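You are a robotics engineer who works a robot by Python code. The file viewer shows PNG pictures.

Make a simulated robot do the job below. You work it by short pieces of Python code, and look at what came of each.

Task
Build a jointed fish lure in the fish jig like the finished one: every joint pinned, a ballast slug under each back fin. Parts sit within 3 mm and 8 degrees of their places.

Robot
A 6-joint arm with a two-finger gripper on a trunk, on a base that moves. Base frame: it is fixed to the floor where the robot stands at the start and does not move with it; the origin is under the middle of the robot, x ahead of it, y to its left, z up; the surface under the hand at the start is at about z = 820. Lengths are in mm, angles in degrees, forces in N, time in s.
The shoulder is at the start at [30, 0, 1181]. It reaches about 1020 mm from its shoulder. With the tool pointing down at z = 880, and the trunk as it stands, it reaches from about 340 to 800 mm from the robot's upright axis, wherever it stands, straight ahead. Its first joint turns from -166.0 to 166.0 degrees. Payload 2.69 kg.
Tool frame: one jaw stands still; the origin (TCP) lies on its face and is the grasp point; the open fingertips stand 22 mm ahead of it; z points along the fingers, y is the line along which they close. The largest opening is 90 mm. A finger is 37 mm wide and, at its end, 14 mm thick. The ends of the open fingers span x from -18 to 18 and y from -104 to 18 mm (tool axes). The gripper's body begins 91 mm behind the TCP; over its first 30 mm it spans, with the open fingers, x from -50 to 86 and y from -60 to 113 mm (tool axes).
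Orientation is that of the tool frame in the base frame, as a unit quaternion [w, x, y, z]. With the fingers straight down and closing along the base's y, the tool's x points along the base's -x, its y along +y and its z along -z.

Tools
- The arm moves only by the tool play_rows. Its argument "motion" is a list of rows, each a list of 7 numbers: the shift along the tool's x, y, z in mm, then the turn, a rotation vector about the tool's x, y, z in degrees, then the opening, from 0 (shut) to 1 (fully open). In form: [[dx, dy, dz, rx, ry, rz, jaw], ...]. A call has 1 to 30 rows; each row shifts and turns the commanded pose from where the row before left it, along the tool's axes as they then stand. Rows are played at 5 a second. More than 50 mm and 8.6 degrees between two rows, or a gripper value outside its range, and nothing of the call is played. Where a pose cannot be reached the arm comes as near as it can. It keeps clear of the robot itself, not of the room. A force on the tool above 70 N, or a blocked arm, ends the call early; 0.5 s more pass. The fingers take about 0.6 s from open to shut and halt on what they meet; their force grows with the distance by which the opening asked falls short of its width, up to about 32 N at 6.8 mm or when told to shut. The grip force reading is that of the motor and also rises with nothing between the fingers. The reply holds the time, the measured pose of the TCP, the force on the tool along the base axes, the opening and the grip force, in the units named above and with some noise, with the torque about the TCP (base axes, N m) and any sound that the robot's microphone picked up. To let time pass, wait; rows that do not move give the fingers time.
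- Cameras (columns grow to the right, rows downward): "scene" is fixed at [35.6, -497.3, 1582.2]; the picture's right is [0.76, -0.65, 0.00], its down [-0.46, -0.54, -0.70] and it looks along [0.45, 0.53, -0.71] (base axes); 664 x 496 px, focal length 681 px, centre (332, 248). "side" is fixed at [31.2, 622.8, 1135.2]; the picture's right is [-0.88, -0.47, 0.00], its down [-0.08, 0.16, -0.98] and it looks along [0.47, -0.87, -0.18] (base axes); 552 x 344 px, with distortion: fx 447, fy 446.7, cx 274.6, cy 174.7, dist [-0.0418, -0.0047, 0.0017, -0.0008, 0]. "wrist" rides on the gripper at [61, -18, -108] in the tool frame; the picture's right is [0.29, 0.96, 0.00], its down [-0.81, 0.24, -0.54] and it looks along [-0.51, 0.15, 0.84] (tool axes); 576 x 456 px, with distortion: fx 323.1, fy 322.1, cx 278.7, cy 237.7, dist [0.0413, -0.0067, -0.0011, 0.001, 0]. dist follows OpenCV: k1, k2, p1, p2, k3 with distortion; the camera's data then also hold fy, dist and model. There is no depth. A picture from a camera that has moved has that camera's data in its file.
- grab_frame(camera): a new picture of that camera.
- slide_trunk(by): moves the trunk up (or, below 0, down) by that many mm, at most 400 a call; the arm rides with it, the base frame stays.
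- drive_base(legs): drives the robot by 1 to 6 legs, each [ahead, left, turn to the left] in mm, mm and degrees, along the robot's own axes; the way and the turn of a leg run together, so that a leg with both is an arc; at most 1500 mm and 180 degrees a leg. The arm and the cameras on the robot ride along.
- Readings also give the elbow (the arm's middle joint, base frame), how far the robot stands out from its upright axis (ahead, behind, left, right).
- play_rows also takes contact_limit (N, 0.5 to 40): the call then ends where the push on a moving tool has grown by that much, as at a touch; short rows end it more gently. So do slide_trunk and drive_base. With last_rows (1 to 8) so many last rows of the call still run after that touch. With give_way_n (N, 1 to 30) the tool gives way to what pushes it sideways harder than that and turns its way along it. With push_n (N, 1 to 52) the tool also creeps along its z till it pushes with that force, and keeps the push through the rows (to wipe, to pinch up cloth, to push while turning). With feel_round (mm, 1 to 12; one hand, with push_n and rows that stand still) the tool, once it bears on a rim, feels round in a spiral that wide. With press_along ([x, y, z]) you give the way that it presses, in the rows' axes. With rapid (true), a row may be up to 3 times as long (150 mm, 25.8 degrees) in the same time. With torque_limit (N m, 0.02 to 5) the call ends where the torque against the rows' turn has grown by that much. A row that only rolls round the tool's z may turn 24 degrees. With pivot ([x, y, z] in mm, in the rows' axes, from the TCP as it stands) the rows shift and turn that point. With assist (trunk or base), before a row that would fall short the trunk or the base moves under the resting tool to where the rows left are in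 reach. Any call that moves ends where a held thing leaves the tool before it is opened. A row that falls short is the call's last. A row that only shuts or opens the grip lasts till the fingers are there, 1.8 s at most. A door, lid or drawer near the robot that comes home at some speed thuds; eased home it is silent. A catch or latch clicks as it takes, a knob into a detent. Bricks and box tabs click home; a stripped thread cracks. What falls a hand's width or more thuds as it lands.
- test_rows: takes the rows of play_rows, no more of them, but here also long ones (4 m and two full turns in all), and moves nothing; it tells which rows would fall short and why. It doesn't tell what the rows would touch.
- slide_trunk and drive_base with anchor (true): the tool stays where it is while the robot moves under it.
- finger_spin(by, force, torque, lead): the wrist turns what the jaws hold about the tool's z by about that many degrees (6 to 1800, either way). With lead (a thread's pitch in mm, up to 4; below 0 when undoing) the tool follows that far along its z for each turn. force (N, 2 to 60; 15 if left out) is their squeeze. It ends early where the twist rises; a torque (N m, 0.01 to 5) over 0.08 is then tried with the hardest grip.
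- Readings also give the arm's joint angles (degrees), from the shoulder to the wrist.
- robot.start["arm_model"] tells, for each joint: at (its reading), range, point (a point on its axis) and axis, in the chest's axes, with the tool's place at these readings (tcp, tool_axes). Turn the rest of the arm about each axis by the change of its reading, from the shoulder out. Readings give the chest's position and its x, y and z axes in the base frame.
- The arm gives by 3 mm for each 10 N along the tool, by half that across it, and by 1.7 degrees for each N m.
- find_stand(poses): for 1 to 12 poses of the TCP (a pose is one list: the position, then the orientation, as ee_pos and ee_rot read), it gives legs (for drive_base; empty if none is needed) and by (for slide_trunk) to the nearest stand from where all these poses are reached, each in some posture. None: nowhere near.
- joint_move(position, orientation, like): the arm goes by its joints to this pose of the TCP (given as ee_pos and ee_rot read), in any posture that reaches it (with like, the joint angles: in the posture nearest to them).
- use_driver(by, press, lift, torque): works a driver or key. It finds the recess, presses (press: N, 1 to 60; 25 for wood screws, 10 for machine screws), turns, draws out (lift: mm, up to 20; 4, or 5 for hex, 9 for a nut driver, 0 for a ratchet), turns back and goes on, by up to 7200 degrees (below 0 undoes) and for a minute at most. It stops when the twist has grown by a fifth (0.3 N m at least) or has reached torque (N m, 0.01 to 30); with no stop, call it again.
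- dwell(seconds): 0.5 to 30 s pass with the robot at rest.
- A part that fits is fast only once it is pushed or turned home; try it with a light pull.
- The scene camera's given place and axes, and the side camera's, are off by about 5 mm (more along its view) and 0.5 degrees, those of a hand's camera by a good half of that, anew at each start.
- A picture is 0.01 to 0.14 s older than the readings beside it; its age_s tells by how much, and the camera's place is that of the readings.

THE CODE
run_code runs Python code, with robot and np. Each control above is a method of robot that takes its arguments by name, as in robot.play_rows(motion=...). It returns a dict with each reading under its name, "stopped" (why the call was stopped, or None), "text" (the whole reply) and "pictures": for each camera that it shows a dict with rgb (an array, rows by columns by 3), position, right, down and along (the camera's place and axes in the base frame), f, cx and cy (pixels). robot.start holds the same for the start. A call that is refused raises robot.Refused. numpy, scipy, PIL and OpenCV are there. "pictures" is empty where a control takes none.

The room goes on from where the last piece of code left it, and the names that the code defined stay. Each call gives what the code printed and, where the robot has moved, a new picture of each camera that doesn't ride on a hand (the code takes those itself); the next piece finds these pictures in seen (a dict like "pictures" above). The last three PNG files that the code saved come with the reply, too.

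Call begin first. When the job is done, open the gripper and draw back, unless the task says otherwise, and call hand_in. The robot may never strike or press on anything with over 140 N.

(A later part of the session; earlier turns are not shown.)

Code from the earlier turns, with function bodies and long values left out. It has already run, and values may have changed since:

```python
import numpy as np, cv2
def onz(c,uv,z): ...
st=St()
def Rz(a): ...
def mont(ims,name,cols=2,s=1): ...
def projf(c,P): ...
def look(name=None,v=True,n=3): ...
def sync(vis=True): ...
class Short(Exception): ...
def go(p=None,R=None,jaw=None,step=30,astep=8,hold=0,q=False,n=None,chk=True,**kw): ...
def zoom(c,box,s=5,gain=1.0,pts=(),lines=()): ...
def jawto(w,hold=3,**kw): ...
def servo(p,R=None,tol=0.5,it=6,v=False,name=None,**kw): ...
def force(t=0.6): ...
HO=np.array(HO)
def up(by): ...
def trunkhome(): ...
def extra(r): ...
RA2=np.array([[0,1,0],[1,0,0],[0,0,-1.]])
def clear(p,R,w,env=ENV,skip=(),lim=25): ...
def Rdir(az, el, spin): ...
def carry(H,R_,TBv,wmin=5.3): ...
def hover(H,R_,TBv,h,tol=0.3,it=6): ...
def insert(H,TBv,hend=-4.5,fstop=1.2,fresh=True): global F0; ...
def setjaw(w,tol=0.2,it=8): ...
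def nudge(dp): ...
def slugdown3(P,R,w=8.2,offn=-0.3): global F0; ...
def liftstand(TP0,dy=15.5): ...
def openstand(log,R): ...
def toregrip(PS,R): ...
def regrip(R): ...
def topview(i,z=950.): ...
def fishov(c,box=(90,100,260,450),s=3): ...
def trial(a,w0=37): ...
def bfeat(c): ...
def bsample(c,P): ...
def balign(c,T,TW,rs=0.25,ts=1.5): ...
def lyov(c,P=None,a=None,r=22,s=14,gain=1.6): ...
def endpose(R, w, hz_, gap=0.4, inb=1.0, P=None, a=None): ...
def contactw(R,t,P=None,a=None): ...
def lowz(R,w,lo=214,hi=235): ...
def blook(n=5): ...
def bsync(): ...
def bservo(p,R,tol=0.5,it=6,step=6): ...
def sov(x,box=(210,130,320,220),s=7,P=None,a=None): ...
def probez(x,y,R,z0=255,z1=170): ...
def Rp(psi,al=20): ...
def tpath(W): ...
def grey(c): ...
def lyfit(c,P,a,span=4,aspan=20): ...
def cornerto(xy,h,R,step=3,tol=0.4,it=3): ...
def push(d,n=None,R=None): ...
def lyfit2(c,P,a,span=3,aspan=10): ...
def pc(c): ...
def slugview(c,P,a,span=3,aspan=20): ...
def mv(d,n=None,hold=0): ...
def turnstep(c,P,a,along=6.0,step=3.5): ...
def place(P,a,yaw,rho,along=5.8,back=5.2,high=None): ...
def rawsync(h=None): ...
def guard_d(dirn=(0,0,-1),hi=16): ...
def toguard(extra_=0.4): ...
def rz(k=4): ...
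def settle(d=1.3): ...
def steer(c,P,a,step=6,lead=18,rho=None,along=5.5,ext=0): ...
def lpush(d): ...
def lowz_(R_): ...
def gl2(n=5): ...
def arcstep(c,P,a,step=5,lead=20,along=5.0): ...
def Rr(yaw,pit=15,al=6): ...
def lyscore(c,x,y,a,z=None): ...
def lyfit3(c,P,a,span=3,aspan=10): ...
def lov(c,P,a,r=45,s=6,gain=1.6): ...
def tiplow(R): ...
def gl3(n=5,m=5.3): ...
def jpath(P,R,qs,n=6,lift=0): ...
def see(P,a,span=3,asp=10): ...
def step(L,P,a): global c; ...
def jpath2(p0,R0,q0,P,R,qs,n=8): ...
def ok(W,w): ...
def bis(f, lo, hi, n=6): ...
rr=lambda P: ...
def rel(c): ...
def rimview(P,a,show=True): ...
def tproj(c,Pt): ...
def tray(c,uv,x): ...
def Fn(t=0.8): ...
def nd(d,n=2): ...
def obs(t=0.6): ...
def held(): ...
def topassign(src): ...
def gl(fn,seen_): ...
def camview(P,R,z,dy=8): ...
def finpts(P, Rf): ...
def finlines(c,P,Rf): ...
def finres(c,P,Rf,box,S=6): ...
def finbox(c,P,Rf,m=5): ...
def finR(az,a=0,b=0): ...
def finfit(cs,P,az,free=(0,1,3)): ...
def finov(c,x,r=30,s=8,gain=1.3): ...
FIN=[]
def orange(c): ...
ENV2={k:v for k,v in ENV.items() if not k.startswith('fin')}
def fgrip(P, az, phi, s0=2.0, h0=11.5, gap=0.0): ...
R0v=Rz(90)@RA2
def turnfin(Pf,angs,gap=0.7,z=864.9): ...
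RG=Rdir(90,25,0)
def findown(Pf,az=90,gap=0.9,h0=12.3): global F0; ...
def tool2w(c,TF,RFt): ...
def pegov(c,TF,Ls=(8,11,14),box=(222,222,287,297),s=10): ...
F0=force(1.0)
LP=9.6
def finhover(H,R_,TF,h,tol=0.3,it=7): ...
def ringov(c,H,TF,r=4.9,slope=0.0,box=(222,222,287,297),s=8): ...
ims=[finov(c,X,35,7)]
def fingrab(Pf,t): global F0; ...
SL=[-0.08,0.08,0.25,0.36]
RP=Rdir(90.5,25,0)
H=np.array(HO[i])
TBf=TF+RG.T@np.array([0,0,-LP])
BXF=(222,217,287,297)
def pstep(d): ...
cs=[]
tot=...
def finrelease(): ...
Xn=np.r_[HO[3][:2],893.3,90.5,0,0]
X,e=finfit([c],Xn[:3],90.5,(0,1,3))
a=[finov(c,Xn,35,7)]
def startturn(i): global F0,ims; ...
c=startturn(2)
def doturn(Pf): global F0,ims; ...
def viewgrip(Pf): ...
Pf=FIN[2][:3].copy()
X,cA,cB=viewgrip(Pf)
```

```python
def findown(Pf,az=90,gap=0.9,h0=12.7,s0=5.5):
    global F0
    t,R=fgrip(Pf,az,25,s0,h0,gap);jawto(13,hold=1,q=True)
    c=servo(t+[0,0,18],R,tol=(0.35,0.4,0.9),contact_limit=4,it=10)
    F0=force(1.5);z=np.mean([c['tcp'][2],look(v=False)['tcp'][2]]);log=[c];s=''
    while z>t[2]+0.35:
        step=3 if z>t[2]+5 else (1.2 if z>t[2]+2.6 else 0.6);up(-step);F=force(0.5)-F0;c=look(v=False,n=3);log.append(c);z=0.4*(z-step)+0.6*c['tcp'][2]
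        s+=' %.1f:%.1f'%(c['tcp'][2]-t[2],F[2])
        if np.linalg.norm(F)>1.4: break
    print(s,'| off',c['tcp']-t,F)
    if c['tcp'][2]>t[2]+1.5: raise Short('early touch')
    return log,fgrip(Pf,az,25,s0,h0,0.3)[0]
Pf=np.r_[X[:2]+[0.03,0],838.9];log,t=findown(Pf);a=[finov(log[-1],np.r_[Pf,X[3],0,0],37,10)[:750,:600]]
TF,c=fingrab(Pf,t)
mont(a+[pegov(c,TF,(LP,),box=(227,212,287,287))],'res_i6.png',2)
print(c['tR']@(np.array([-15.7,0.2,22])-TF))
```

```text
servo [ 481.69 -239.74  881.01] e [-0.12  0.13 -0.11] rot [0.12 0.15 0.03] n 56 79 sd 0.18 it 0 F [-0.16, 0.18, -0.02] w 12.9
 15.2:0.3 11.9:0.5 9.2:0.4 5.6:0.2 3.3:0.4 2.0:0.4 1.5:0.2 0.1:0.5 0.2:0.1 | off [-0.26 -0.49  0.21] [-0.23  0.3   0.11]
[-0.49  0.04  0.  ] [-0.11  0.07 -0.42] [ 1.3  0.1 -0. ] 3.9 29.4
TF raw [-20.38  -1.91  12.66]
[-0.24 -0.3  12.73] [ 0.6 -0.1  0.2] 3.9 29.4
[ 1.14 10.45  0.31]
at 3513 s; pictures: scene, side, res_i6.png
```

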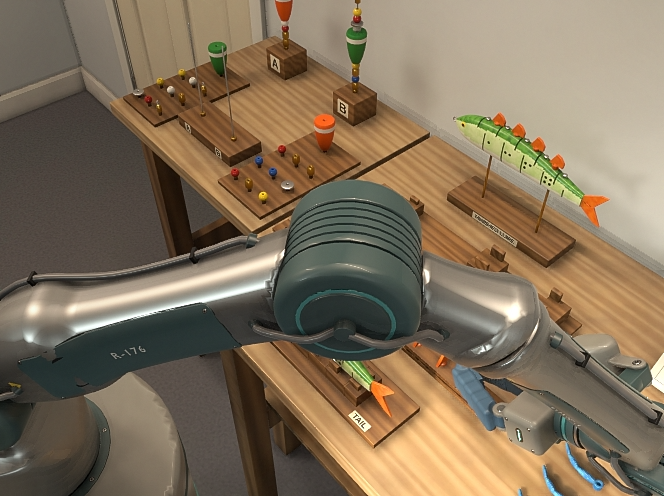

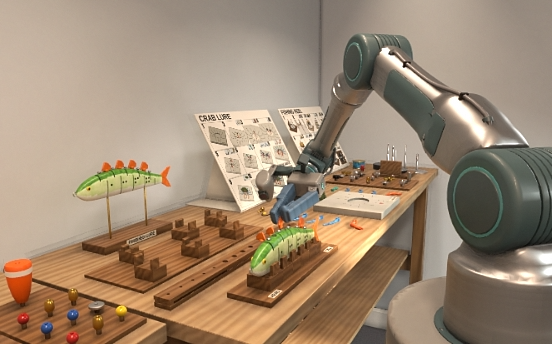

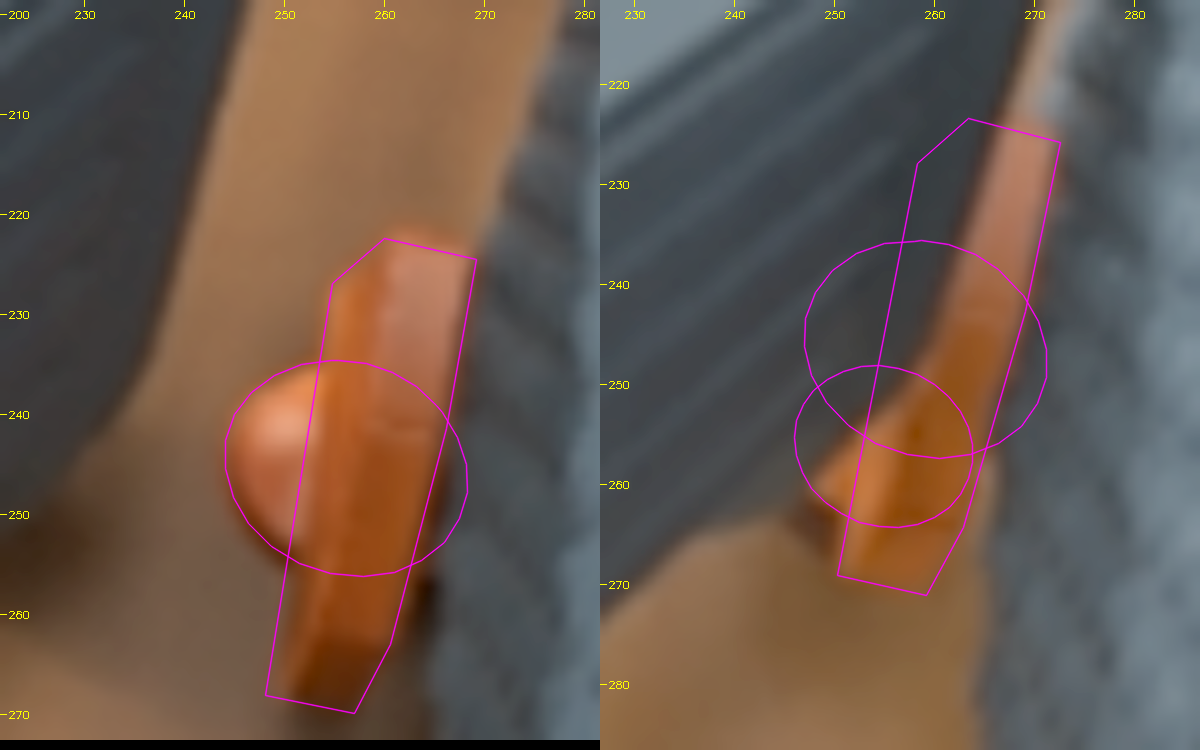

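```python
ZB=[907,907,903,893.3]
def tohole(i):
    global H,TBf
    H=np.array(HO[i]);TBf=TF+RG.T@np.array([0,0,-LP]);pfin=np.r_[H[:2],ZB[i]]-RP@TF
    t_=tpath([((st.cp[0],st.cp[1],955),RG),((440,pfin[1],955),RP),(pfin+[0,0,30],RP),(pfin,RP)])
    if 'every row' not in t_[1]: raise Short(t_[1])
    go([st.cp[0],st.cp[1],960],step=15,q=True);go([440,pfin[1],965],RP,step=15,astep=4,q=True);go([pfin[0],pfin[1]+12,962],RP,step=12,q=True,hold=1);sync()
    if st.last['gripper_width']<3: raise Short('lost')
    trunkhome();c0=hover(H+[0,11,0],RP,TBf,12.0,tol=1.5,it=3)
    c=hover(H,RP,TBf,6.0);return c0,c
i=2;c0,c=tohole(i)
mont([ringov(c0,H,TF,4.75,SL[i],(210,240,275,320)),ringov(c,H,TF,4.75,SL[i],BXF)],'res_i7.png',2)
```

```text
hover e [ 0.18 -0.22  0.51] rot [-0.18 -0.04 -0.07] it 1 3.9 29.4
hover e [ 0.36 -0.19 -0.05] rot [-0.21 -0.   -0.06] it 5 3.9 29.3
at 3526 s; pictures: scene, side, res_i7.png
```

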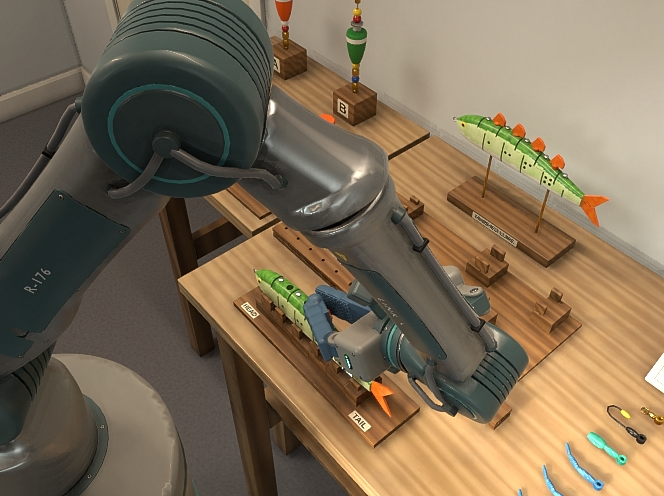

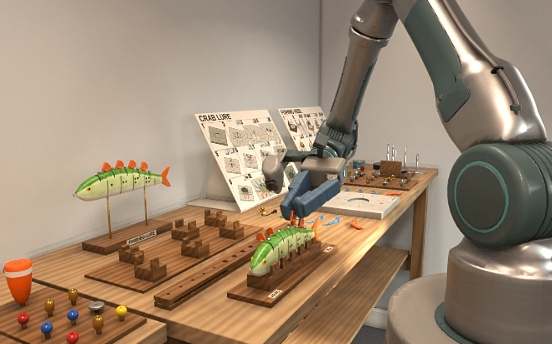

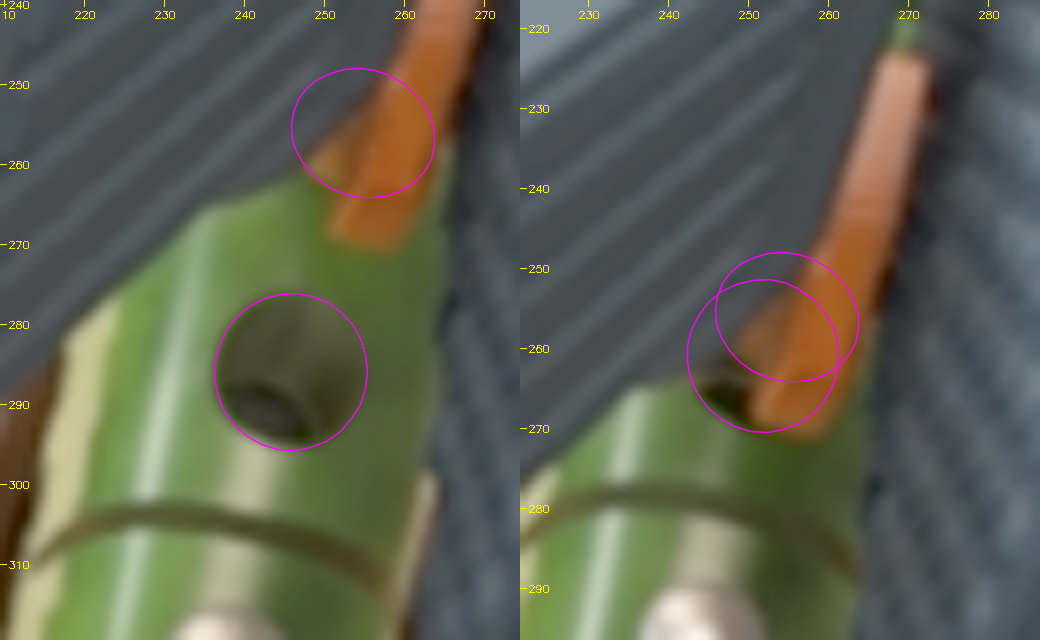

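```python
def finpush(i,fmax=9):
    global F0
    F0=force(1.2);c=look(v=False);h=(c['tcp']+c['tR']@TBf-H)[2];hn=ZB[i]-LP-H[2];snap=False;s='';trim=True
    while h>hn-3:
        step=1.5 if h>3.2 else 0.7
        up(-step);ex=extra(st.last);F=force(0.5)-F0;ex+=extra(st.last);c=look(v=False,n=3);e=c['tcp']+c['tR']@TBf-H;h=0.4*(h-step)+0.6*e[2]
        s+=' (%.1f %.1f %.1f|%.1f)'%(*e,F[2])+(str(ex) if ex else '')
        if any('snap' in x for x in ex): snap=True;break
        if trim and h<3.6:
            trim=False
            if np.abs(e[:2]).max()>0.45: nudge(np.r_[-e[:2]*0.7,0])
        if np.abs(F[:2]).max()>3 or F[2]>(fmax if h<hn+1.5 else 2.0): break
    print(s);print('snap',snap,'h',round(e[2],1),'nominal',round(hn,1),F.round(1));return snap,c
snap,c=finpush(2)
mont([ringov(c,H,TF,4.75,SL[i],BXF)],'res_i8.png',1)
```

```text
(-0.4 0.4 3.3|0.1) (-0.4 0.6 2.5|-0.4) (-1.0 0.1 1.4|-0.1) (-0.7 0.4 0.1|-0.4) (-0.7 0.3 0.1|-0.0) (-0.4 0.5 -0.9|-0.2) (-0.3 0.3 -1.5|-0.3) (-0.4 0.3 -1.5|-0.5) (-0.8 -0.1 -2.6|-0.1) (-0.6 0.2 -3.4|-0.2) (-0.6 0.2 -3.4|0.3) (-0.3 0.3 -5.0|-0.5) (-0.5 0.2 -5.8|-0.1) (-0.6 0.0 -5.7|-0.0) (-0.4 0.4 -6.9|0.5) (-0.2 0.2 -6.7|4.1)['heard: snap']
snap True h -6.7 nominal -5.4 [-0.1 -0.6  4.1]
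at 3545 s; pictures: scene, side, res_i8.png
```

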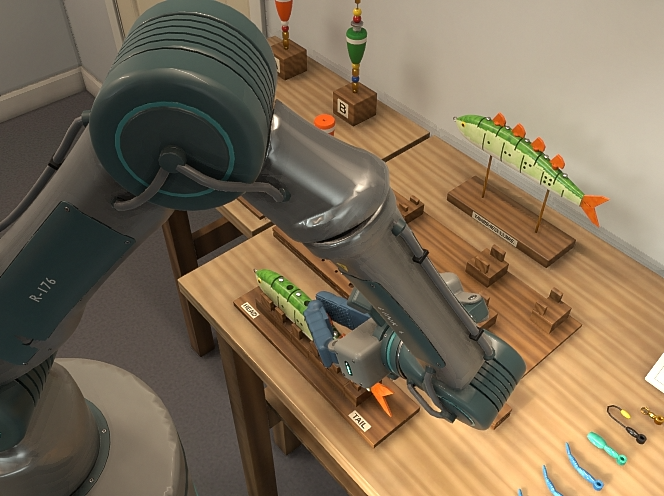

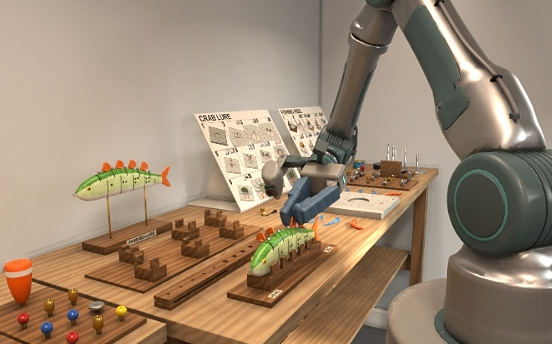

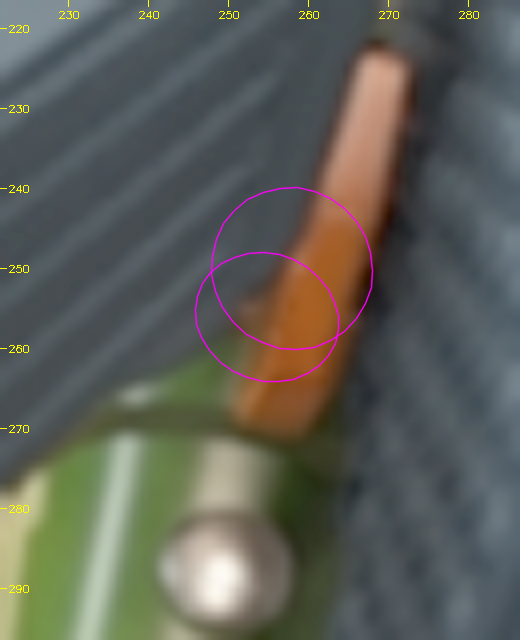

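```python
def pulltest(i):
    hn=ZB[i]-LP-H[2];ok=False
    for k in range(9):
        up(0.6);F=force(0.6)-F0;c=look(v=False,n=2);h=(c['tcp']+c['tR']@TBf-H)[2];print('%.1f:%.1f'%(h,F[2]),end=' ')
        if F[2]<-1.1: ok=True;break
        if h>hn+1.8: break
    print('holds',ok)
    for k in range(6):
        up(-0.6);F=force(0.5)-F0
        if F[2]>0.2: break
    return ok
ok=pulltest(2)
if ok:
    c=finrelease();a=[finov(c,np.r_[HO[2][:2],ZB[2],90.5,0,0],35,7)]
    c=startturn(1);a.append(finov(c,FIN[1],35,7));mont(a,'res_i9.png',2)
```

```text
-6.7:4.2 -5.9:2.9 -6.1:3.3 -5.7:0.2 -4.9:-2.4 holds True
servo [ 479.   -191.17  884.79] e [-0.25 -0.04 -0.21] rot [-0.01 -0.39 -0.08] n 13 25 sd 0.25 it 3 F [-0.03, -0.15, -0.11] w 23.8
  loc n 10 27 40 sd [0.21 0.18 0.26] tcp [ 479.   -191.3   884.81] -cp [-0.13 -0.15 -0.09] rot [-0.   -0.41 -0.05]
at 3573 s; pictures: scene, side, res_i9.png
```

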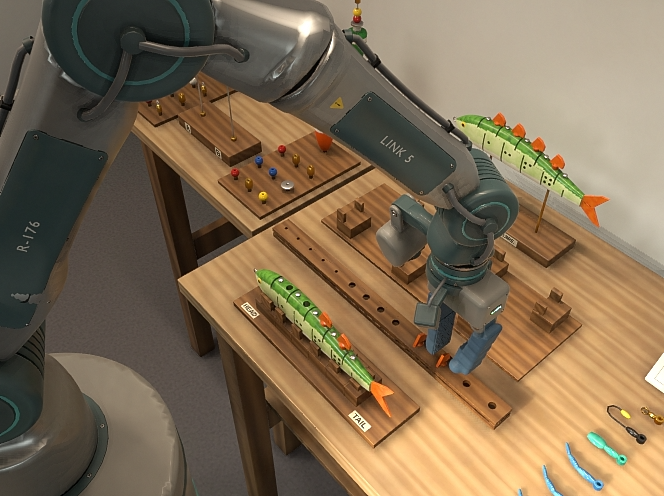

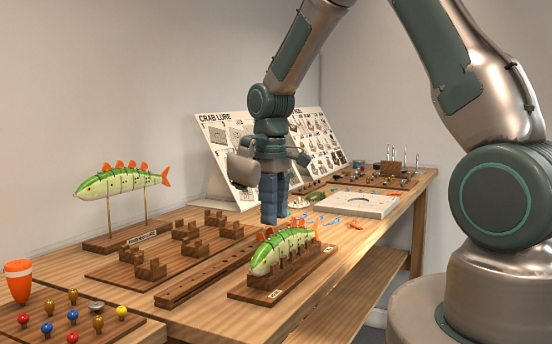

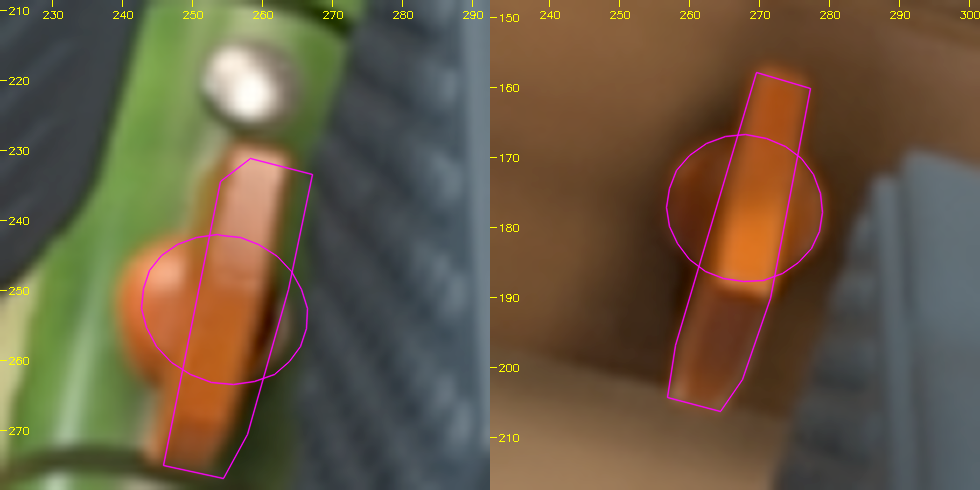

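```python
Pf=FIN[1][:3].copy();doturn(Pf);X,cA,cB=viewgrip(Pf)
mont([ims[2],ims[-1]]+[finov(c,X,35,6) for c in (cA,cB)],'res_j1.png',4)
```

```text
[ 479.53 -191.96  866.01] [0.  0.  0.2]
90 [ 1.    2.33 -1.1 ] [0.1 0.1 0.2] 14
72 [-0.44  0.65  0.12] [0.1 0.1 0.1] 13
54 [ 0.59 -0.03 -0.02] [-0.3  0.   0.7] 16
36 [ 0.54 -0.32 -0.34] [-0.1  0.3  0.3] 6
18 [ 0.22  0.87 -0.29] [-0.5  0.1  0.1] 3
0 [0.29 0.01 0.53] [-0.   0.1 -0.1] 4
-2.5 [-0.01 -0.04 -0.09] [-0.3  0.  -0.2] 5
[[], []]
servo [ 490.1  -140.88  902.07] e [ 1.05 -1.05  1.15] rot [ 0.39  0.18 -0.03] n 132 125 sd 0.15 it 0 F [-0.05, -0.17, -0.08] w 23.8
servo [ 483.55 -198.33  887.8 ] e [-0.5  -0.51 -0.12] rot [ 0.45  0.16 -0.  ] n 95 85 sd 0.17 it 2 F [-0.02, -0.08, 0.33] w 23.8
[ 478.72 -194.97  838.9    91.91    0.      0.  ] 0.079 (array([ 478.74, -195.57,  838.9 ,   91.95,    0.  ,    0.  ]), 0.17)
at 3607 s; pictures: scene, side, res_j1.png
```

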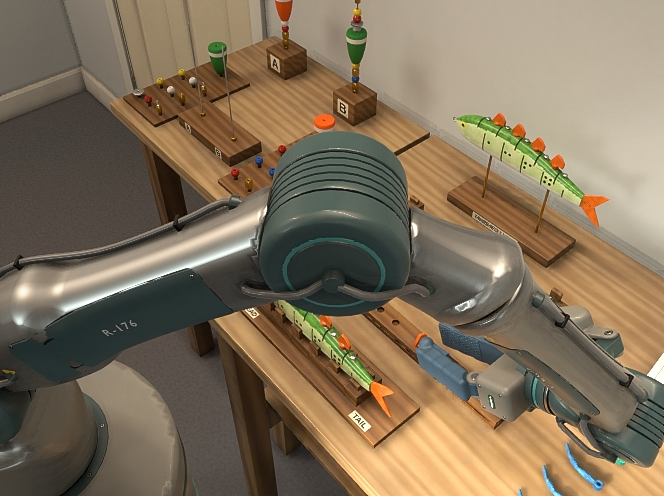

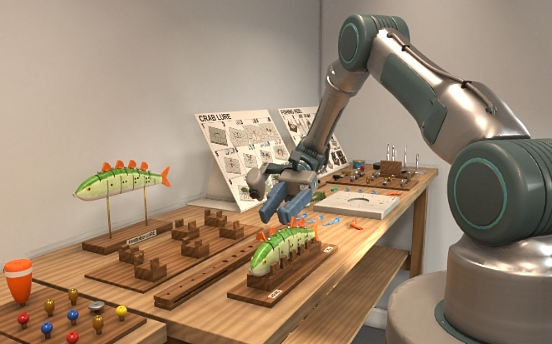

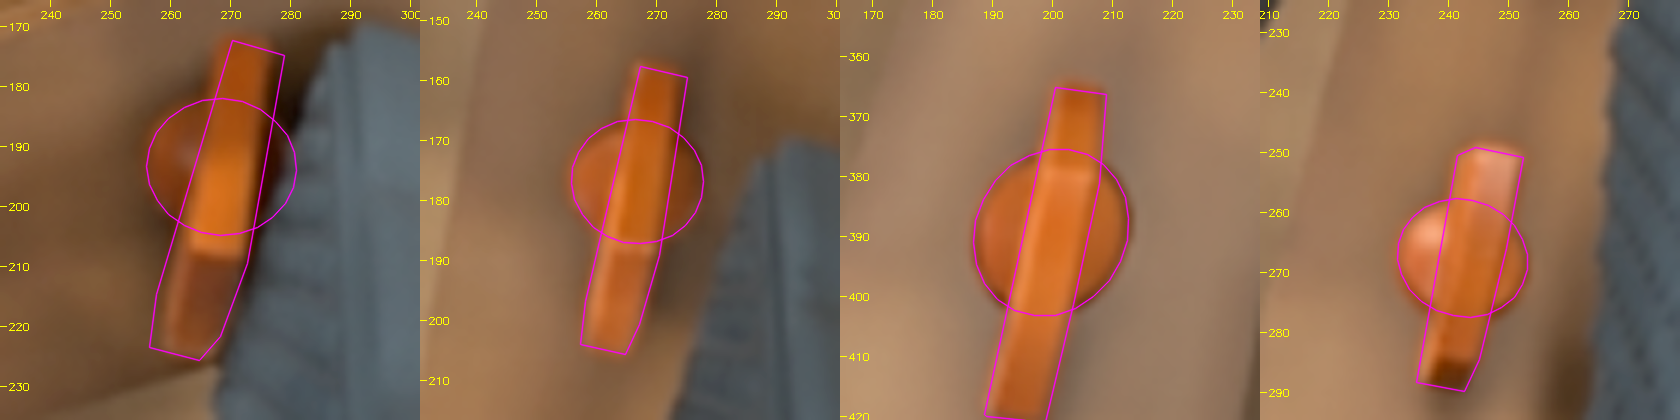

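```python
Pf=np.r_[X[:2],838.9];log,t=findown(Pf)
TF,c=fingrab(Pf,t);a=[pegov(c,TF,(LP,),box=(222,217,287,297),s=8)]
if not 3.3<st.last['gripper_width']<4.8: raise Short('grip')
i=1;c0,c=tohole(i)
mont(a+[ringov(c0,H,TF,4.75,SL[i],(210,240,275,320)),ringov(c,H,TF,4.75,SL[i],BXF)],'res_j2.png',3)
```

```text
servo [ 481.39 -198.09  880.8 ] e [-0.04 -0.13 -0.32] rot [0.42 0.24 0.08] n 64 70 sd 0.18 it 3 F [0.02, 0.13, -0.1] w 12.7
 15.0:-0.2 12.2:-0.1 8.8:-0.1 5.9:-0.1 2.7:-0.4 1.6:-0.2 1.4:-0.1 0.3:0.2 0.3:-0.4 | off [0.13 0.46 0.31] [-0.22 -0.13 -0.38]
[ 0.01 -0.23  0.1 ] [ 0.23 -0.1  -0.25] [0.3 0.  1.8] 3.9 29.8
TF raw [-20.5   -2.3   12.81]
[-0.03 -0.12 12.68] [-0.1 -0.1  0. ] 3.9 29.5
hover e [ 0.01 -0.44  0.6 ] rot [ 0.11 -0.19  0.01] it 1 3.9 29.7
hover e [ 0.21  0.18 -0.16] rot [ 0.12 -0.19  0.01] it 4 3.9 29.6
at 3645 s; pictures: scene, side, res_j2.png
```

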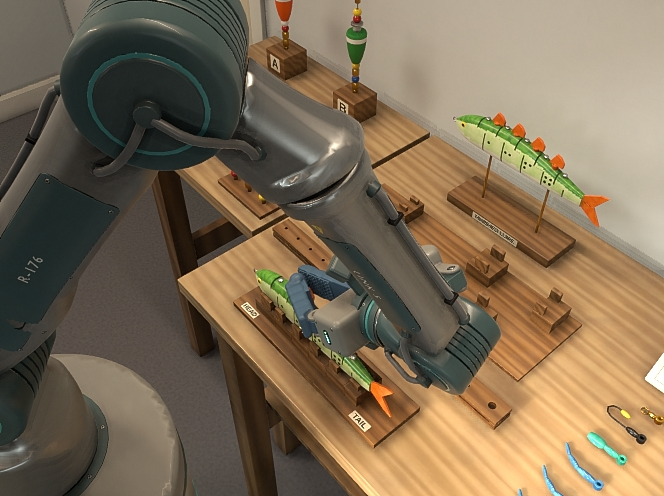

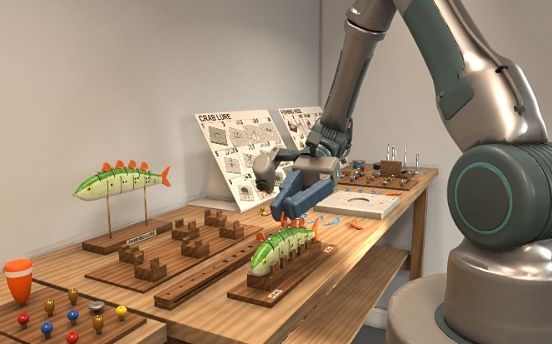

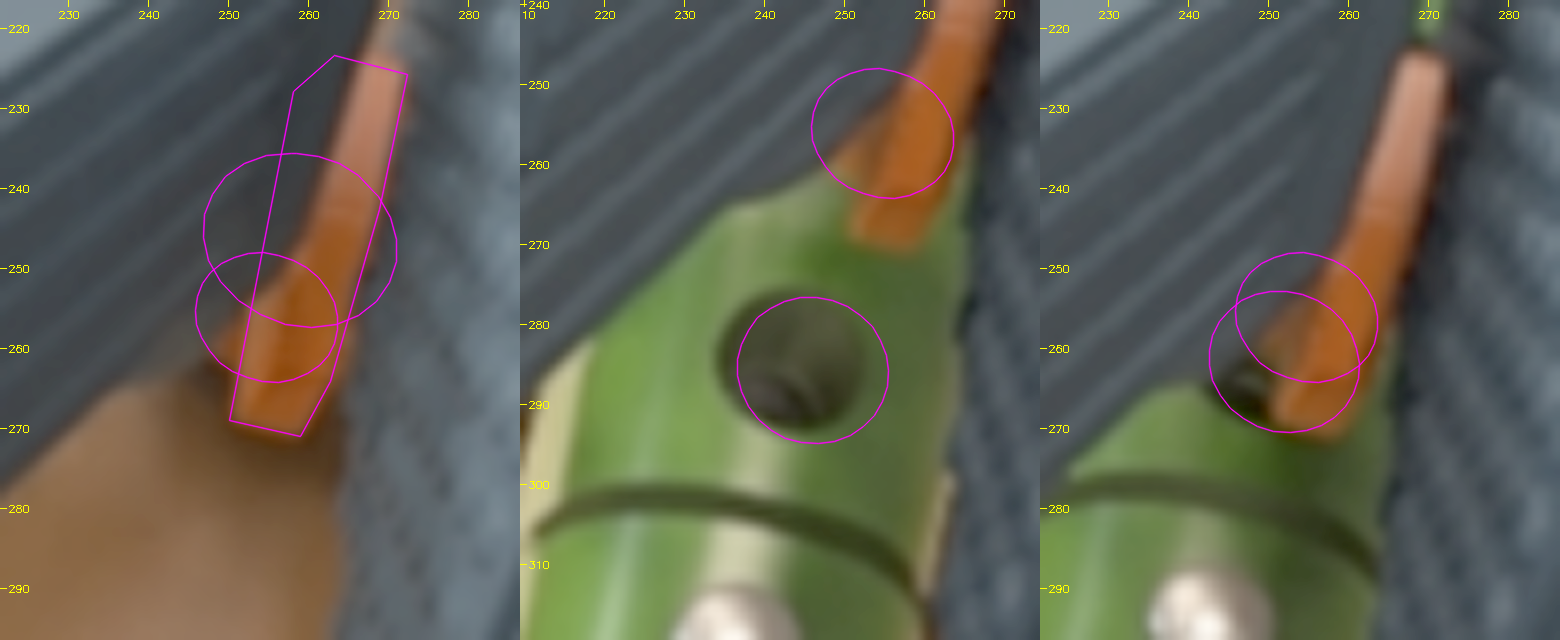

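```python
def fixhole(c0,i,uv):
    global H
    th=np.linspace(0,2*np.pi,60);H0=np.array(HO[i]);ring=projf(c0,H0+np.c_[4.75*np.cos(th),4.75*np.sin(th),SL[i]*4.75*np.sin(th)]);m=(ring.min(0)+ring.max(0))/2
    d=onz(c0,uv,H0[2])-onz(c0,m,H0[2]);HO[i]=H0+d;H=np.array(HO[i]);print(m,d,H)
fixhole(c0,1,(243.35,284.5))
c=hover(H,RP,TBf,5.0)
mont([ringov(c0,H,TF,4.75,SL[i],(210,240,275,320)),ringov(c,H,TF,4.75,SL[i],BXF)],'res_j3.png',2)
```

```text
[246.11 285.8 ] [-1.48  0.34  0.  ] [373.23 -46.91 905.19]
hover e [-0.18 -0.03 -0.3 ] rot [ 0.11 -0.19 -0.01] it 1 3.9 29.5
at 3646 s; pictures: scene, side, res_j3.png
```

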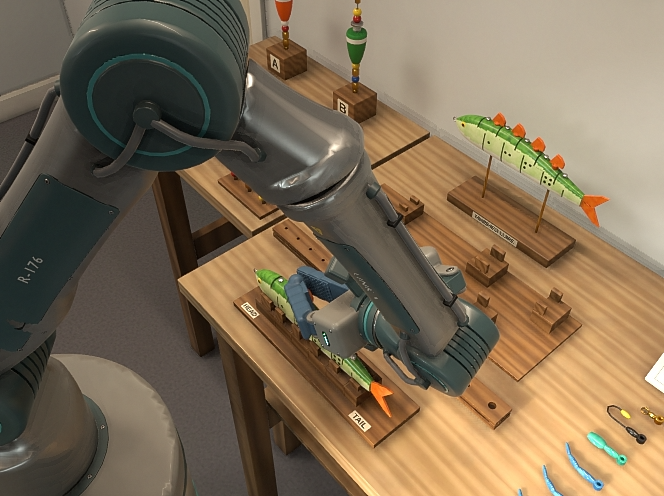

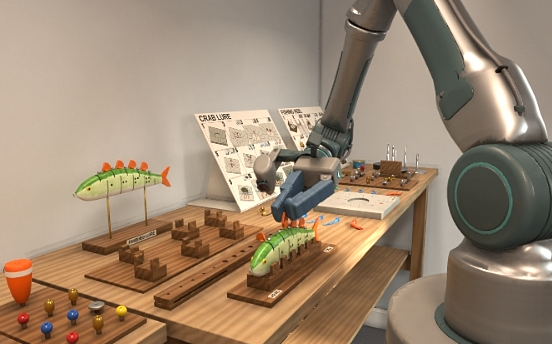

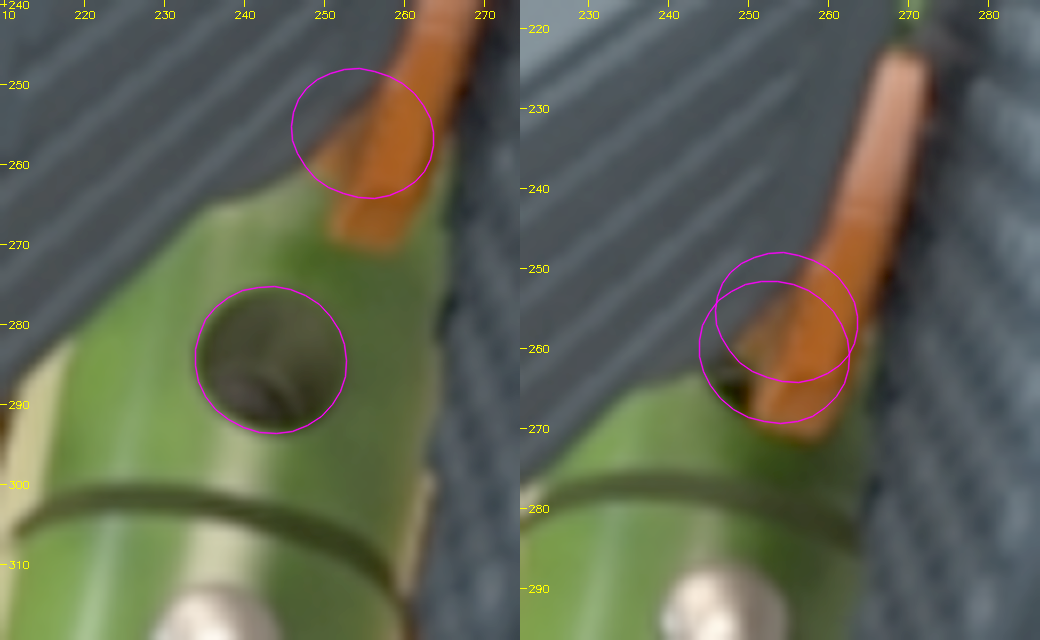

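```python
snap,c=finpush(1)
mont([ringov(c,H,TF,4.75,SL[i],BXF)],'res_j4.png',1)
```

```text
(-0.3 -0.2 3.4|0.2) (0.1 0.2 2.3|0.2) (-0.4 -0.2 1.5|-0.5) (-0.5 0.1 0.5|-0.3) (-0.6 0.2 0.6|0.3) (-0.0 0.4 -0.7|-0.2) (-0.6 -0.0 -1.7|-0.1) (-0.5 -0.1 -1.6|0.1) (0.5 -0.2 -3.0|-0.3) (0.3 -0.7 -4.0|-0.4) (0.3 -0.6 -4.0|-0.3) (0.2 -0.1 -5.0|0.0) (0.0 -0.2 -6.3|-0.3) (0.2 -0.0 -6.3|0.3) (-0.1 0.0 -7.2|-0.5) (-0.1 -0.0 -7.1|-0.0) (-0.0 0.1 -8.3|0.5) (0.0 0.1 -8.4|-0.1) (0.0 -0.2 -8.5|4.2)['heard: snap']
snap True h -8.5 nominal -7.8 [1.5 0.5 4.2]
at 3667 s; pictures: scene, side, res_j4.png
```

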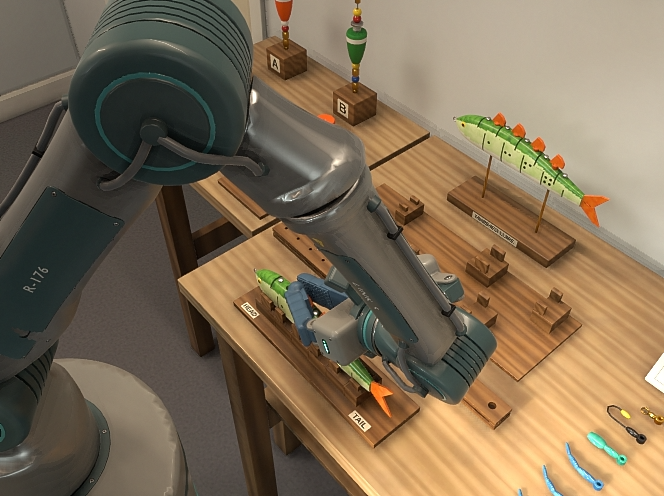

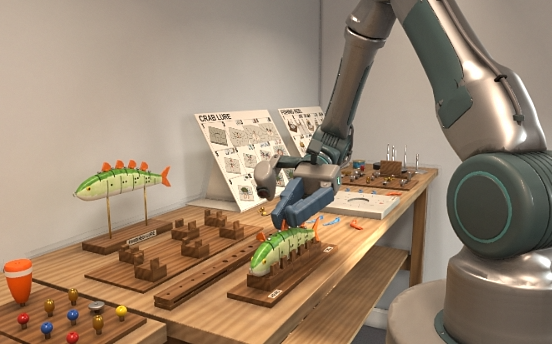

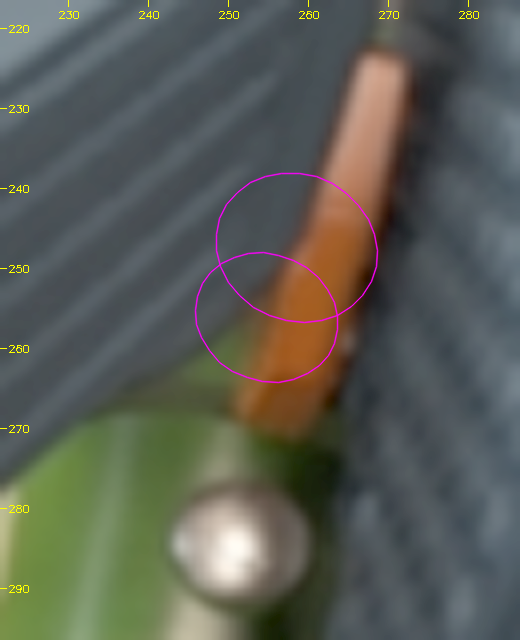

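```python
ok=pulltest(1)
if ok:
    c=finrelease();a=[finov(c,np.r_[HO[1][:2],ZB[1],90.5,0,0],35,7)]
    c=startturn(0);a.append(finov(c,FIN[0],35,7));mont(a,'res_j5.png',2)
    ENV2['fins']=((370,379),(-132,2),925)
    for R in (R0v,Rz(45)@RA2,RA2): print(clear(np.r_[FIN[0][:2],864.9],R,24,ENV2,lim=25))
```

```text
-8.4:4.0 -8.1:2.1 -8.1:2.5 -7.8:0.8 -7.4:-2.5 holds True
servo [ 479.39 -149.29  885.51] e [0.17 0.06 0.51] rot [-0.08  0.12  0.18] n 16 35 sd 0.25 it 0 F [0.26, 0.36, -0.76] w 24.3
  loc n 18 34 50 sd [0.19 0.19 0.25] tcp [ 479.35 -149.42  885.59] -cp [ 0.05 -0.1   0.33] rot [-0.07  0.12  0.19]
[('fixed', 'table', 23.4), ('fixed', 'strip', 4.9), ('fixedback', 'strip', 12.9), ('moving', 'strip', 15.2)]
[('fixed', 'table', 23.4), ('fixed', 'strip', 4.9), ('fixedback', 'strip', 12.9), ('moving', 'strip', 16.5)]
[('fixed', 'table', 23.4), ('fixed', 'strip', 4.9), ('fixedback', 'strip', 12.9), ('moving', 'strip', 22.8)]
at 3693 s; pictures: scene, side, res_j5.png
```

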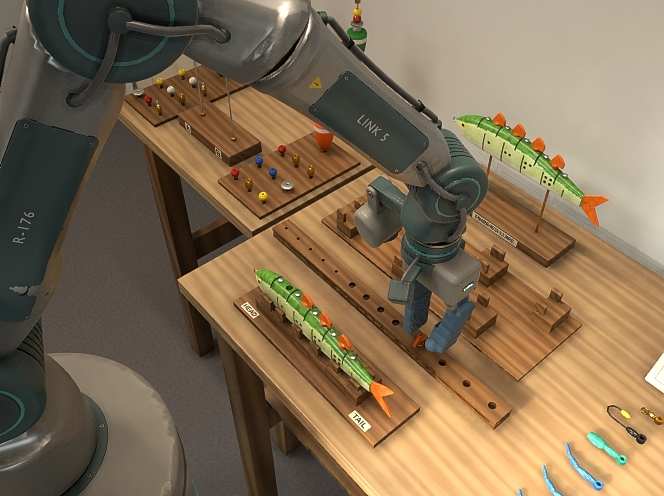

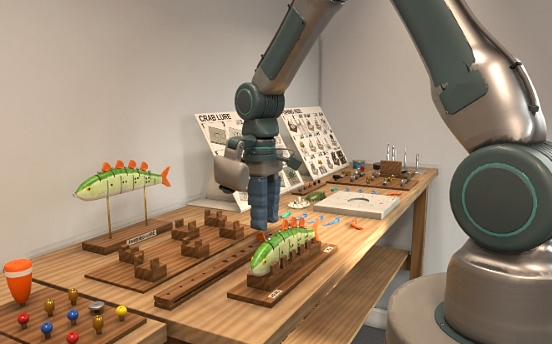

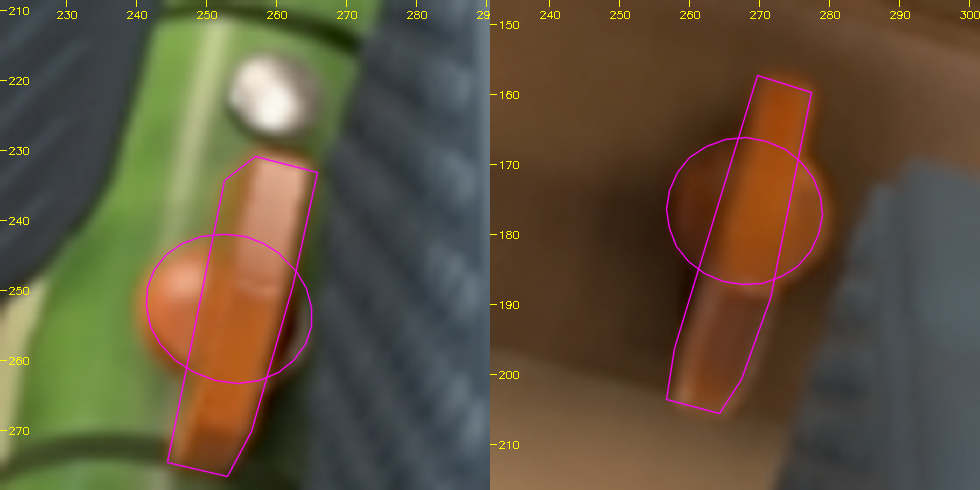

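```python
def viewgrip(Pf):
    pG,_=fgrip(Pf,90,25,5.5,12.5);sync();W=[((st.cp[0],st.cp[1],950),st.cR),((pG[0]+3,pG[1]+40,950),RG),(pG+[6,55,48],RG),(pG+[3,0,27],RG)];t_=tpath(W)
    if 'every row' not in t_[1]: raise Short(t_[1])
    cl=[clear(W[2][0]*(1-a_)+W[3][0]*a_,RG,24,ENV2,lim=15) for a_ in (0,.5,1)];print(cl)
    if any(cl): raise Short('tight')
    go(*W[0],q=True);go(*W[1],q=True,astep=5);sync();trunkhome()
    servo(W[2][0],RG,tol=2,contact_limit=4);cA=look(v=False,n=6);servo(W[3][0],RG,tol=1,contact_limit=4);cB=look(v=False,n=6)
    X,e=finfit([cA],Pf,91,(0,1,3));print(X,e,finfit([cB],Pf,91,(0,1,3)));return X,cA,cB
Pf=FIN[0][:3]+[0,0.2,0];doturn(Pf);X,cA,cB=viewgrip(Pf)
print(clear(fgrip(X[:3],90,25,5.5,12.7,0.9)[0],RG,13,ENV2,lim=20))
mont([ims[2],ims[-1]]+[finov(c,X,35,6) for c in (cA,cB)],'res_j6.png',4)
```

```text
[ 478.71 -148.39  865.38] [ 0.  -0.3  0.1]
90 [-0.47  1.   -0.28] [ 0.2 -0.2  0.4] 32
72 [-0.38  0.28 -0.  ] [-0.1 -0.4  0.1] 13
54 [-0.6   0.56  0.42] [ 0.5 -0.3  0.4] 15
36 [-0.14  0.62  0.77] [ 0.4 -0.6  0.4] 20
18 [ 0.04 -0.47  0.23] [ 0.2 -0.5 -0. ] 14
0 [ 0.52  0.01 -0.69] [-0.2 -0.  -0.1] 9
-2.5 [-0.85  0.15 -0.54] [0.7 0.  0.4] 9
[[], [], [('blob', 'cr6', 12.2)]]
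Traceback (most recent call last):
  File "code342", line 9, in <module>
    Pf=FIN[0][:3]+[0,0.2,0];doturn(Pf);X,cA,cB=viewgrip(Pf)
                                               ~~~~~~~~^^^^
  File "code342", line 5, in viewgrip
    if any(cl): raise Short('tight')
                ^^^^^^^^^^^^^^^^^^^^
Short: tight
at 3713 s; pictures: scene, side
```

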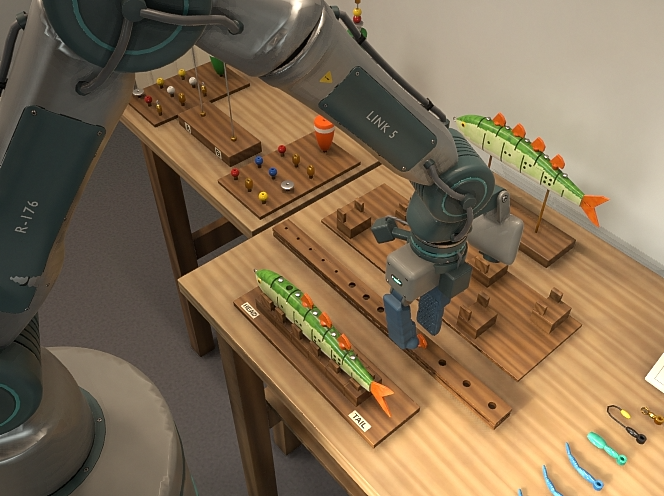

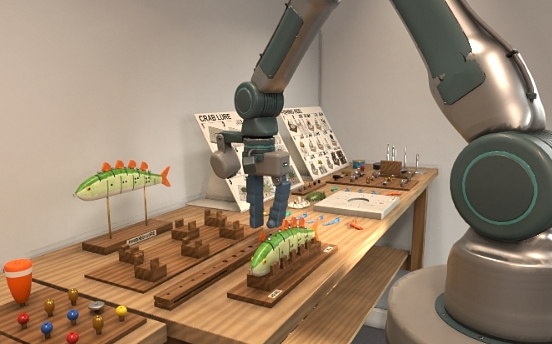

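```python
ENV2['cr6']=((625,690),(-256,-215),870)
X,cA,cB=viewgrip(Pf)
print(clear(fgrip(X[:3],90,25,5.5,12.7,0.9)[0],RG,13,ENV2,lim=20))
mont([ims[2],ims[-1]]+[finov(c,X,35,6) for c in (cA,cB)],'res_j6.png',4)
```

```text
[[], [], []]
servo [ 486.92 -100.05  910.21] e [-0.1   0.79 -0.71] rot [ 0.07 -0.19 -0.16] n 158 132 sd 0.17 it 0 F [0.37, -0.22, -0.26] w 24.3
servo [ 484.2  -156.34  889.92] e [ 0.18 -0.49  0.  ] rot [ 0.03 -0.15 -0.23] n 98 106 sd 0.16 it 0 F [0.45, -0.48, -0.39] w 24.3
[ 479.61 -152.87  838.9    87.24    0.      0.  ] 0.086 (array([ 479.48, -153.29,  838.9 ,   86.41,    0.  ,    0.  ]), 0.186)
[('fixed', 'table', 18.0), ('fixed', 'strip', -0.5), ('fixedback', 'strip', 2.8), ('moving', 'strip', 8.9), ('box', 'strip', 17.6), ('blob', 'plate', 13.6)]
at 3724 s; pictures: scene, side, res_j6.png
```

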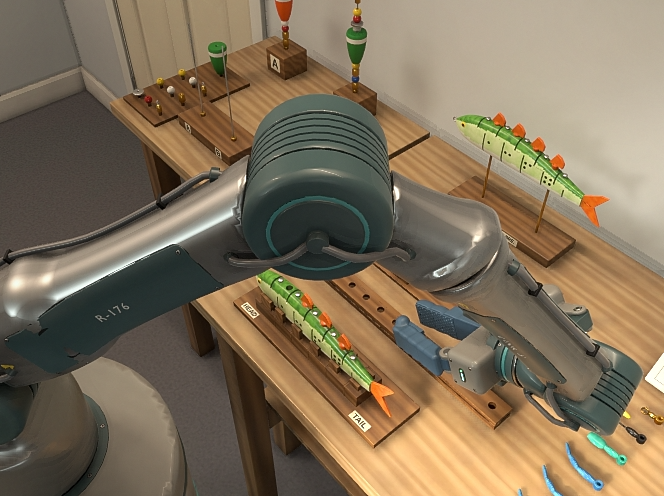

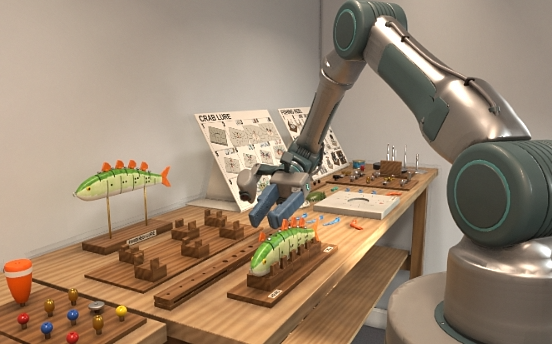

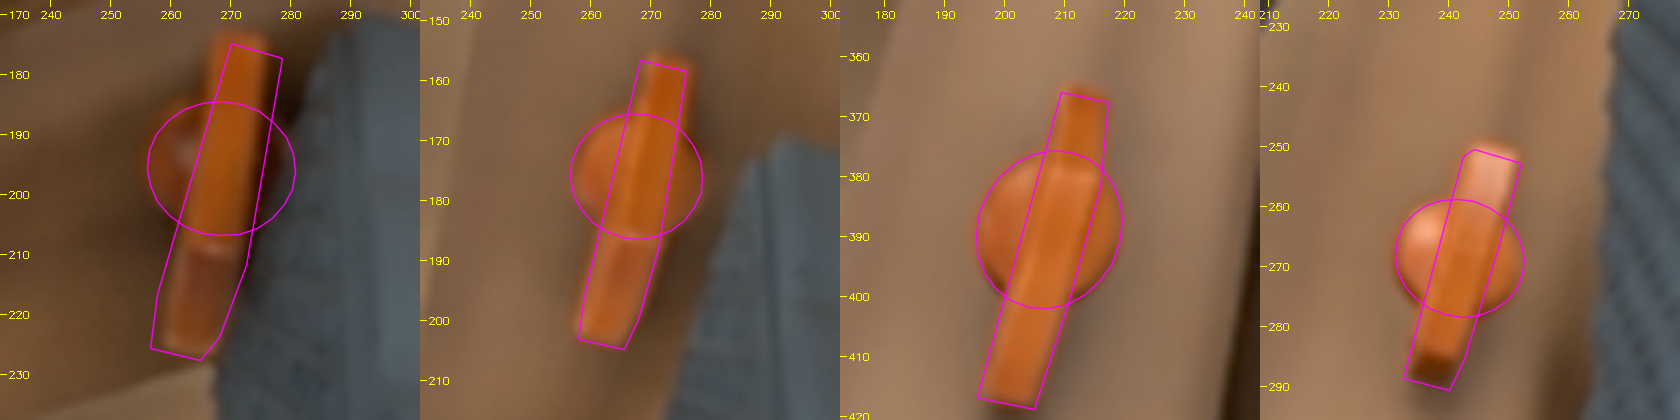

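```python
Pf=np.r_[X[:2]+[-0.05,0],838.9];log,t=findown(Pf,gap=1.1)
TF,c=fingrab(Pf,t);a=[pegov(c,TF,(LP,),box=(222,217,287,297),s=8)]
if not 3.3<st.last['gripper_width']<4.8: raise Short('grip')
RP=Rdir(92.5,25,0);i=0;c0,c=tohole(i)
mont(a+[ringov(c0,H,TF,4.75,SL[i],(210,240,275,320)),ringov(c,H,TF,4.75,SL[i],BXF)],'res_j7.png',3)
```

```text
servo [ 482.24 -156.14  881.08] e [-0.22 -0.27 -0.04] rot [ 0.09 -0.17  0.3 ] n 68 89 sd 0.18 it 0 F [-0.07, -0.12, -0.64] w 12.9
 15.0:0.1 12.6:0.1 9.6:0.1 6.0:-0.3 3.5:0.5 2.2:0.1 2.0:0.3 1.0:0.5 1.0:-0.2 -0.4:0.1 | off [ 0.1   0.19 -0.4 ] [ 0.54 -0.17  0.06]
[ 0.34 -0.45 -0.4 ] [ 0.39 -0.39 -0.6 ] [ 0.1 -0.2  0.1] 4.3 29.7
TF raw [-19.98  -2.5   13.04]
[-0.23  0.03 12.18] [-0.4 -0.1  0.1] 4.3 29.3
hover e [0.43 0.03 0.51] rot [-0.16 -0.07 -0.18] it 1 4.3 29.7
hover e [-0.61  0.2   0.59] rot [-0.23 -0.02 -0.2 ] it 5 4.3 29.2
at 3761 s; pictures: scene, side, res_j7.png
```

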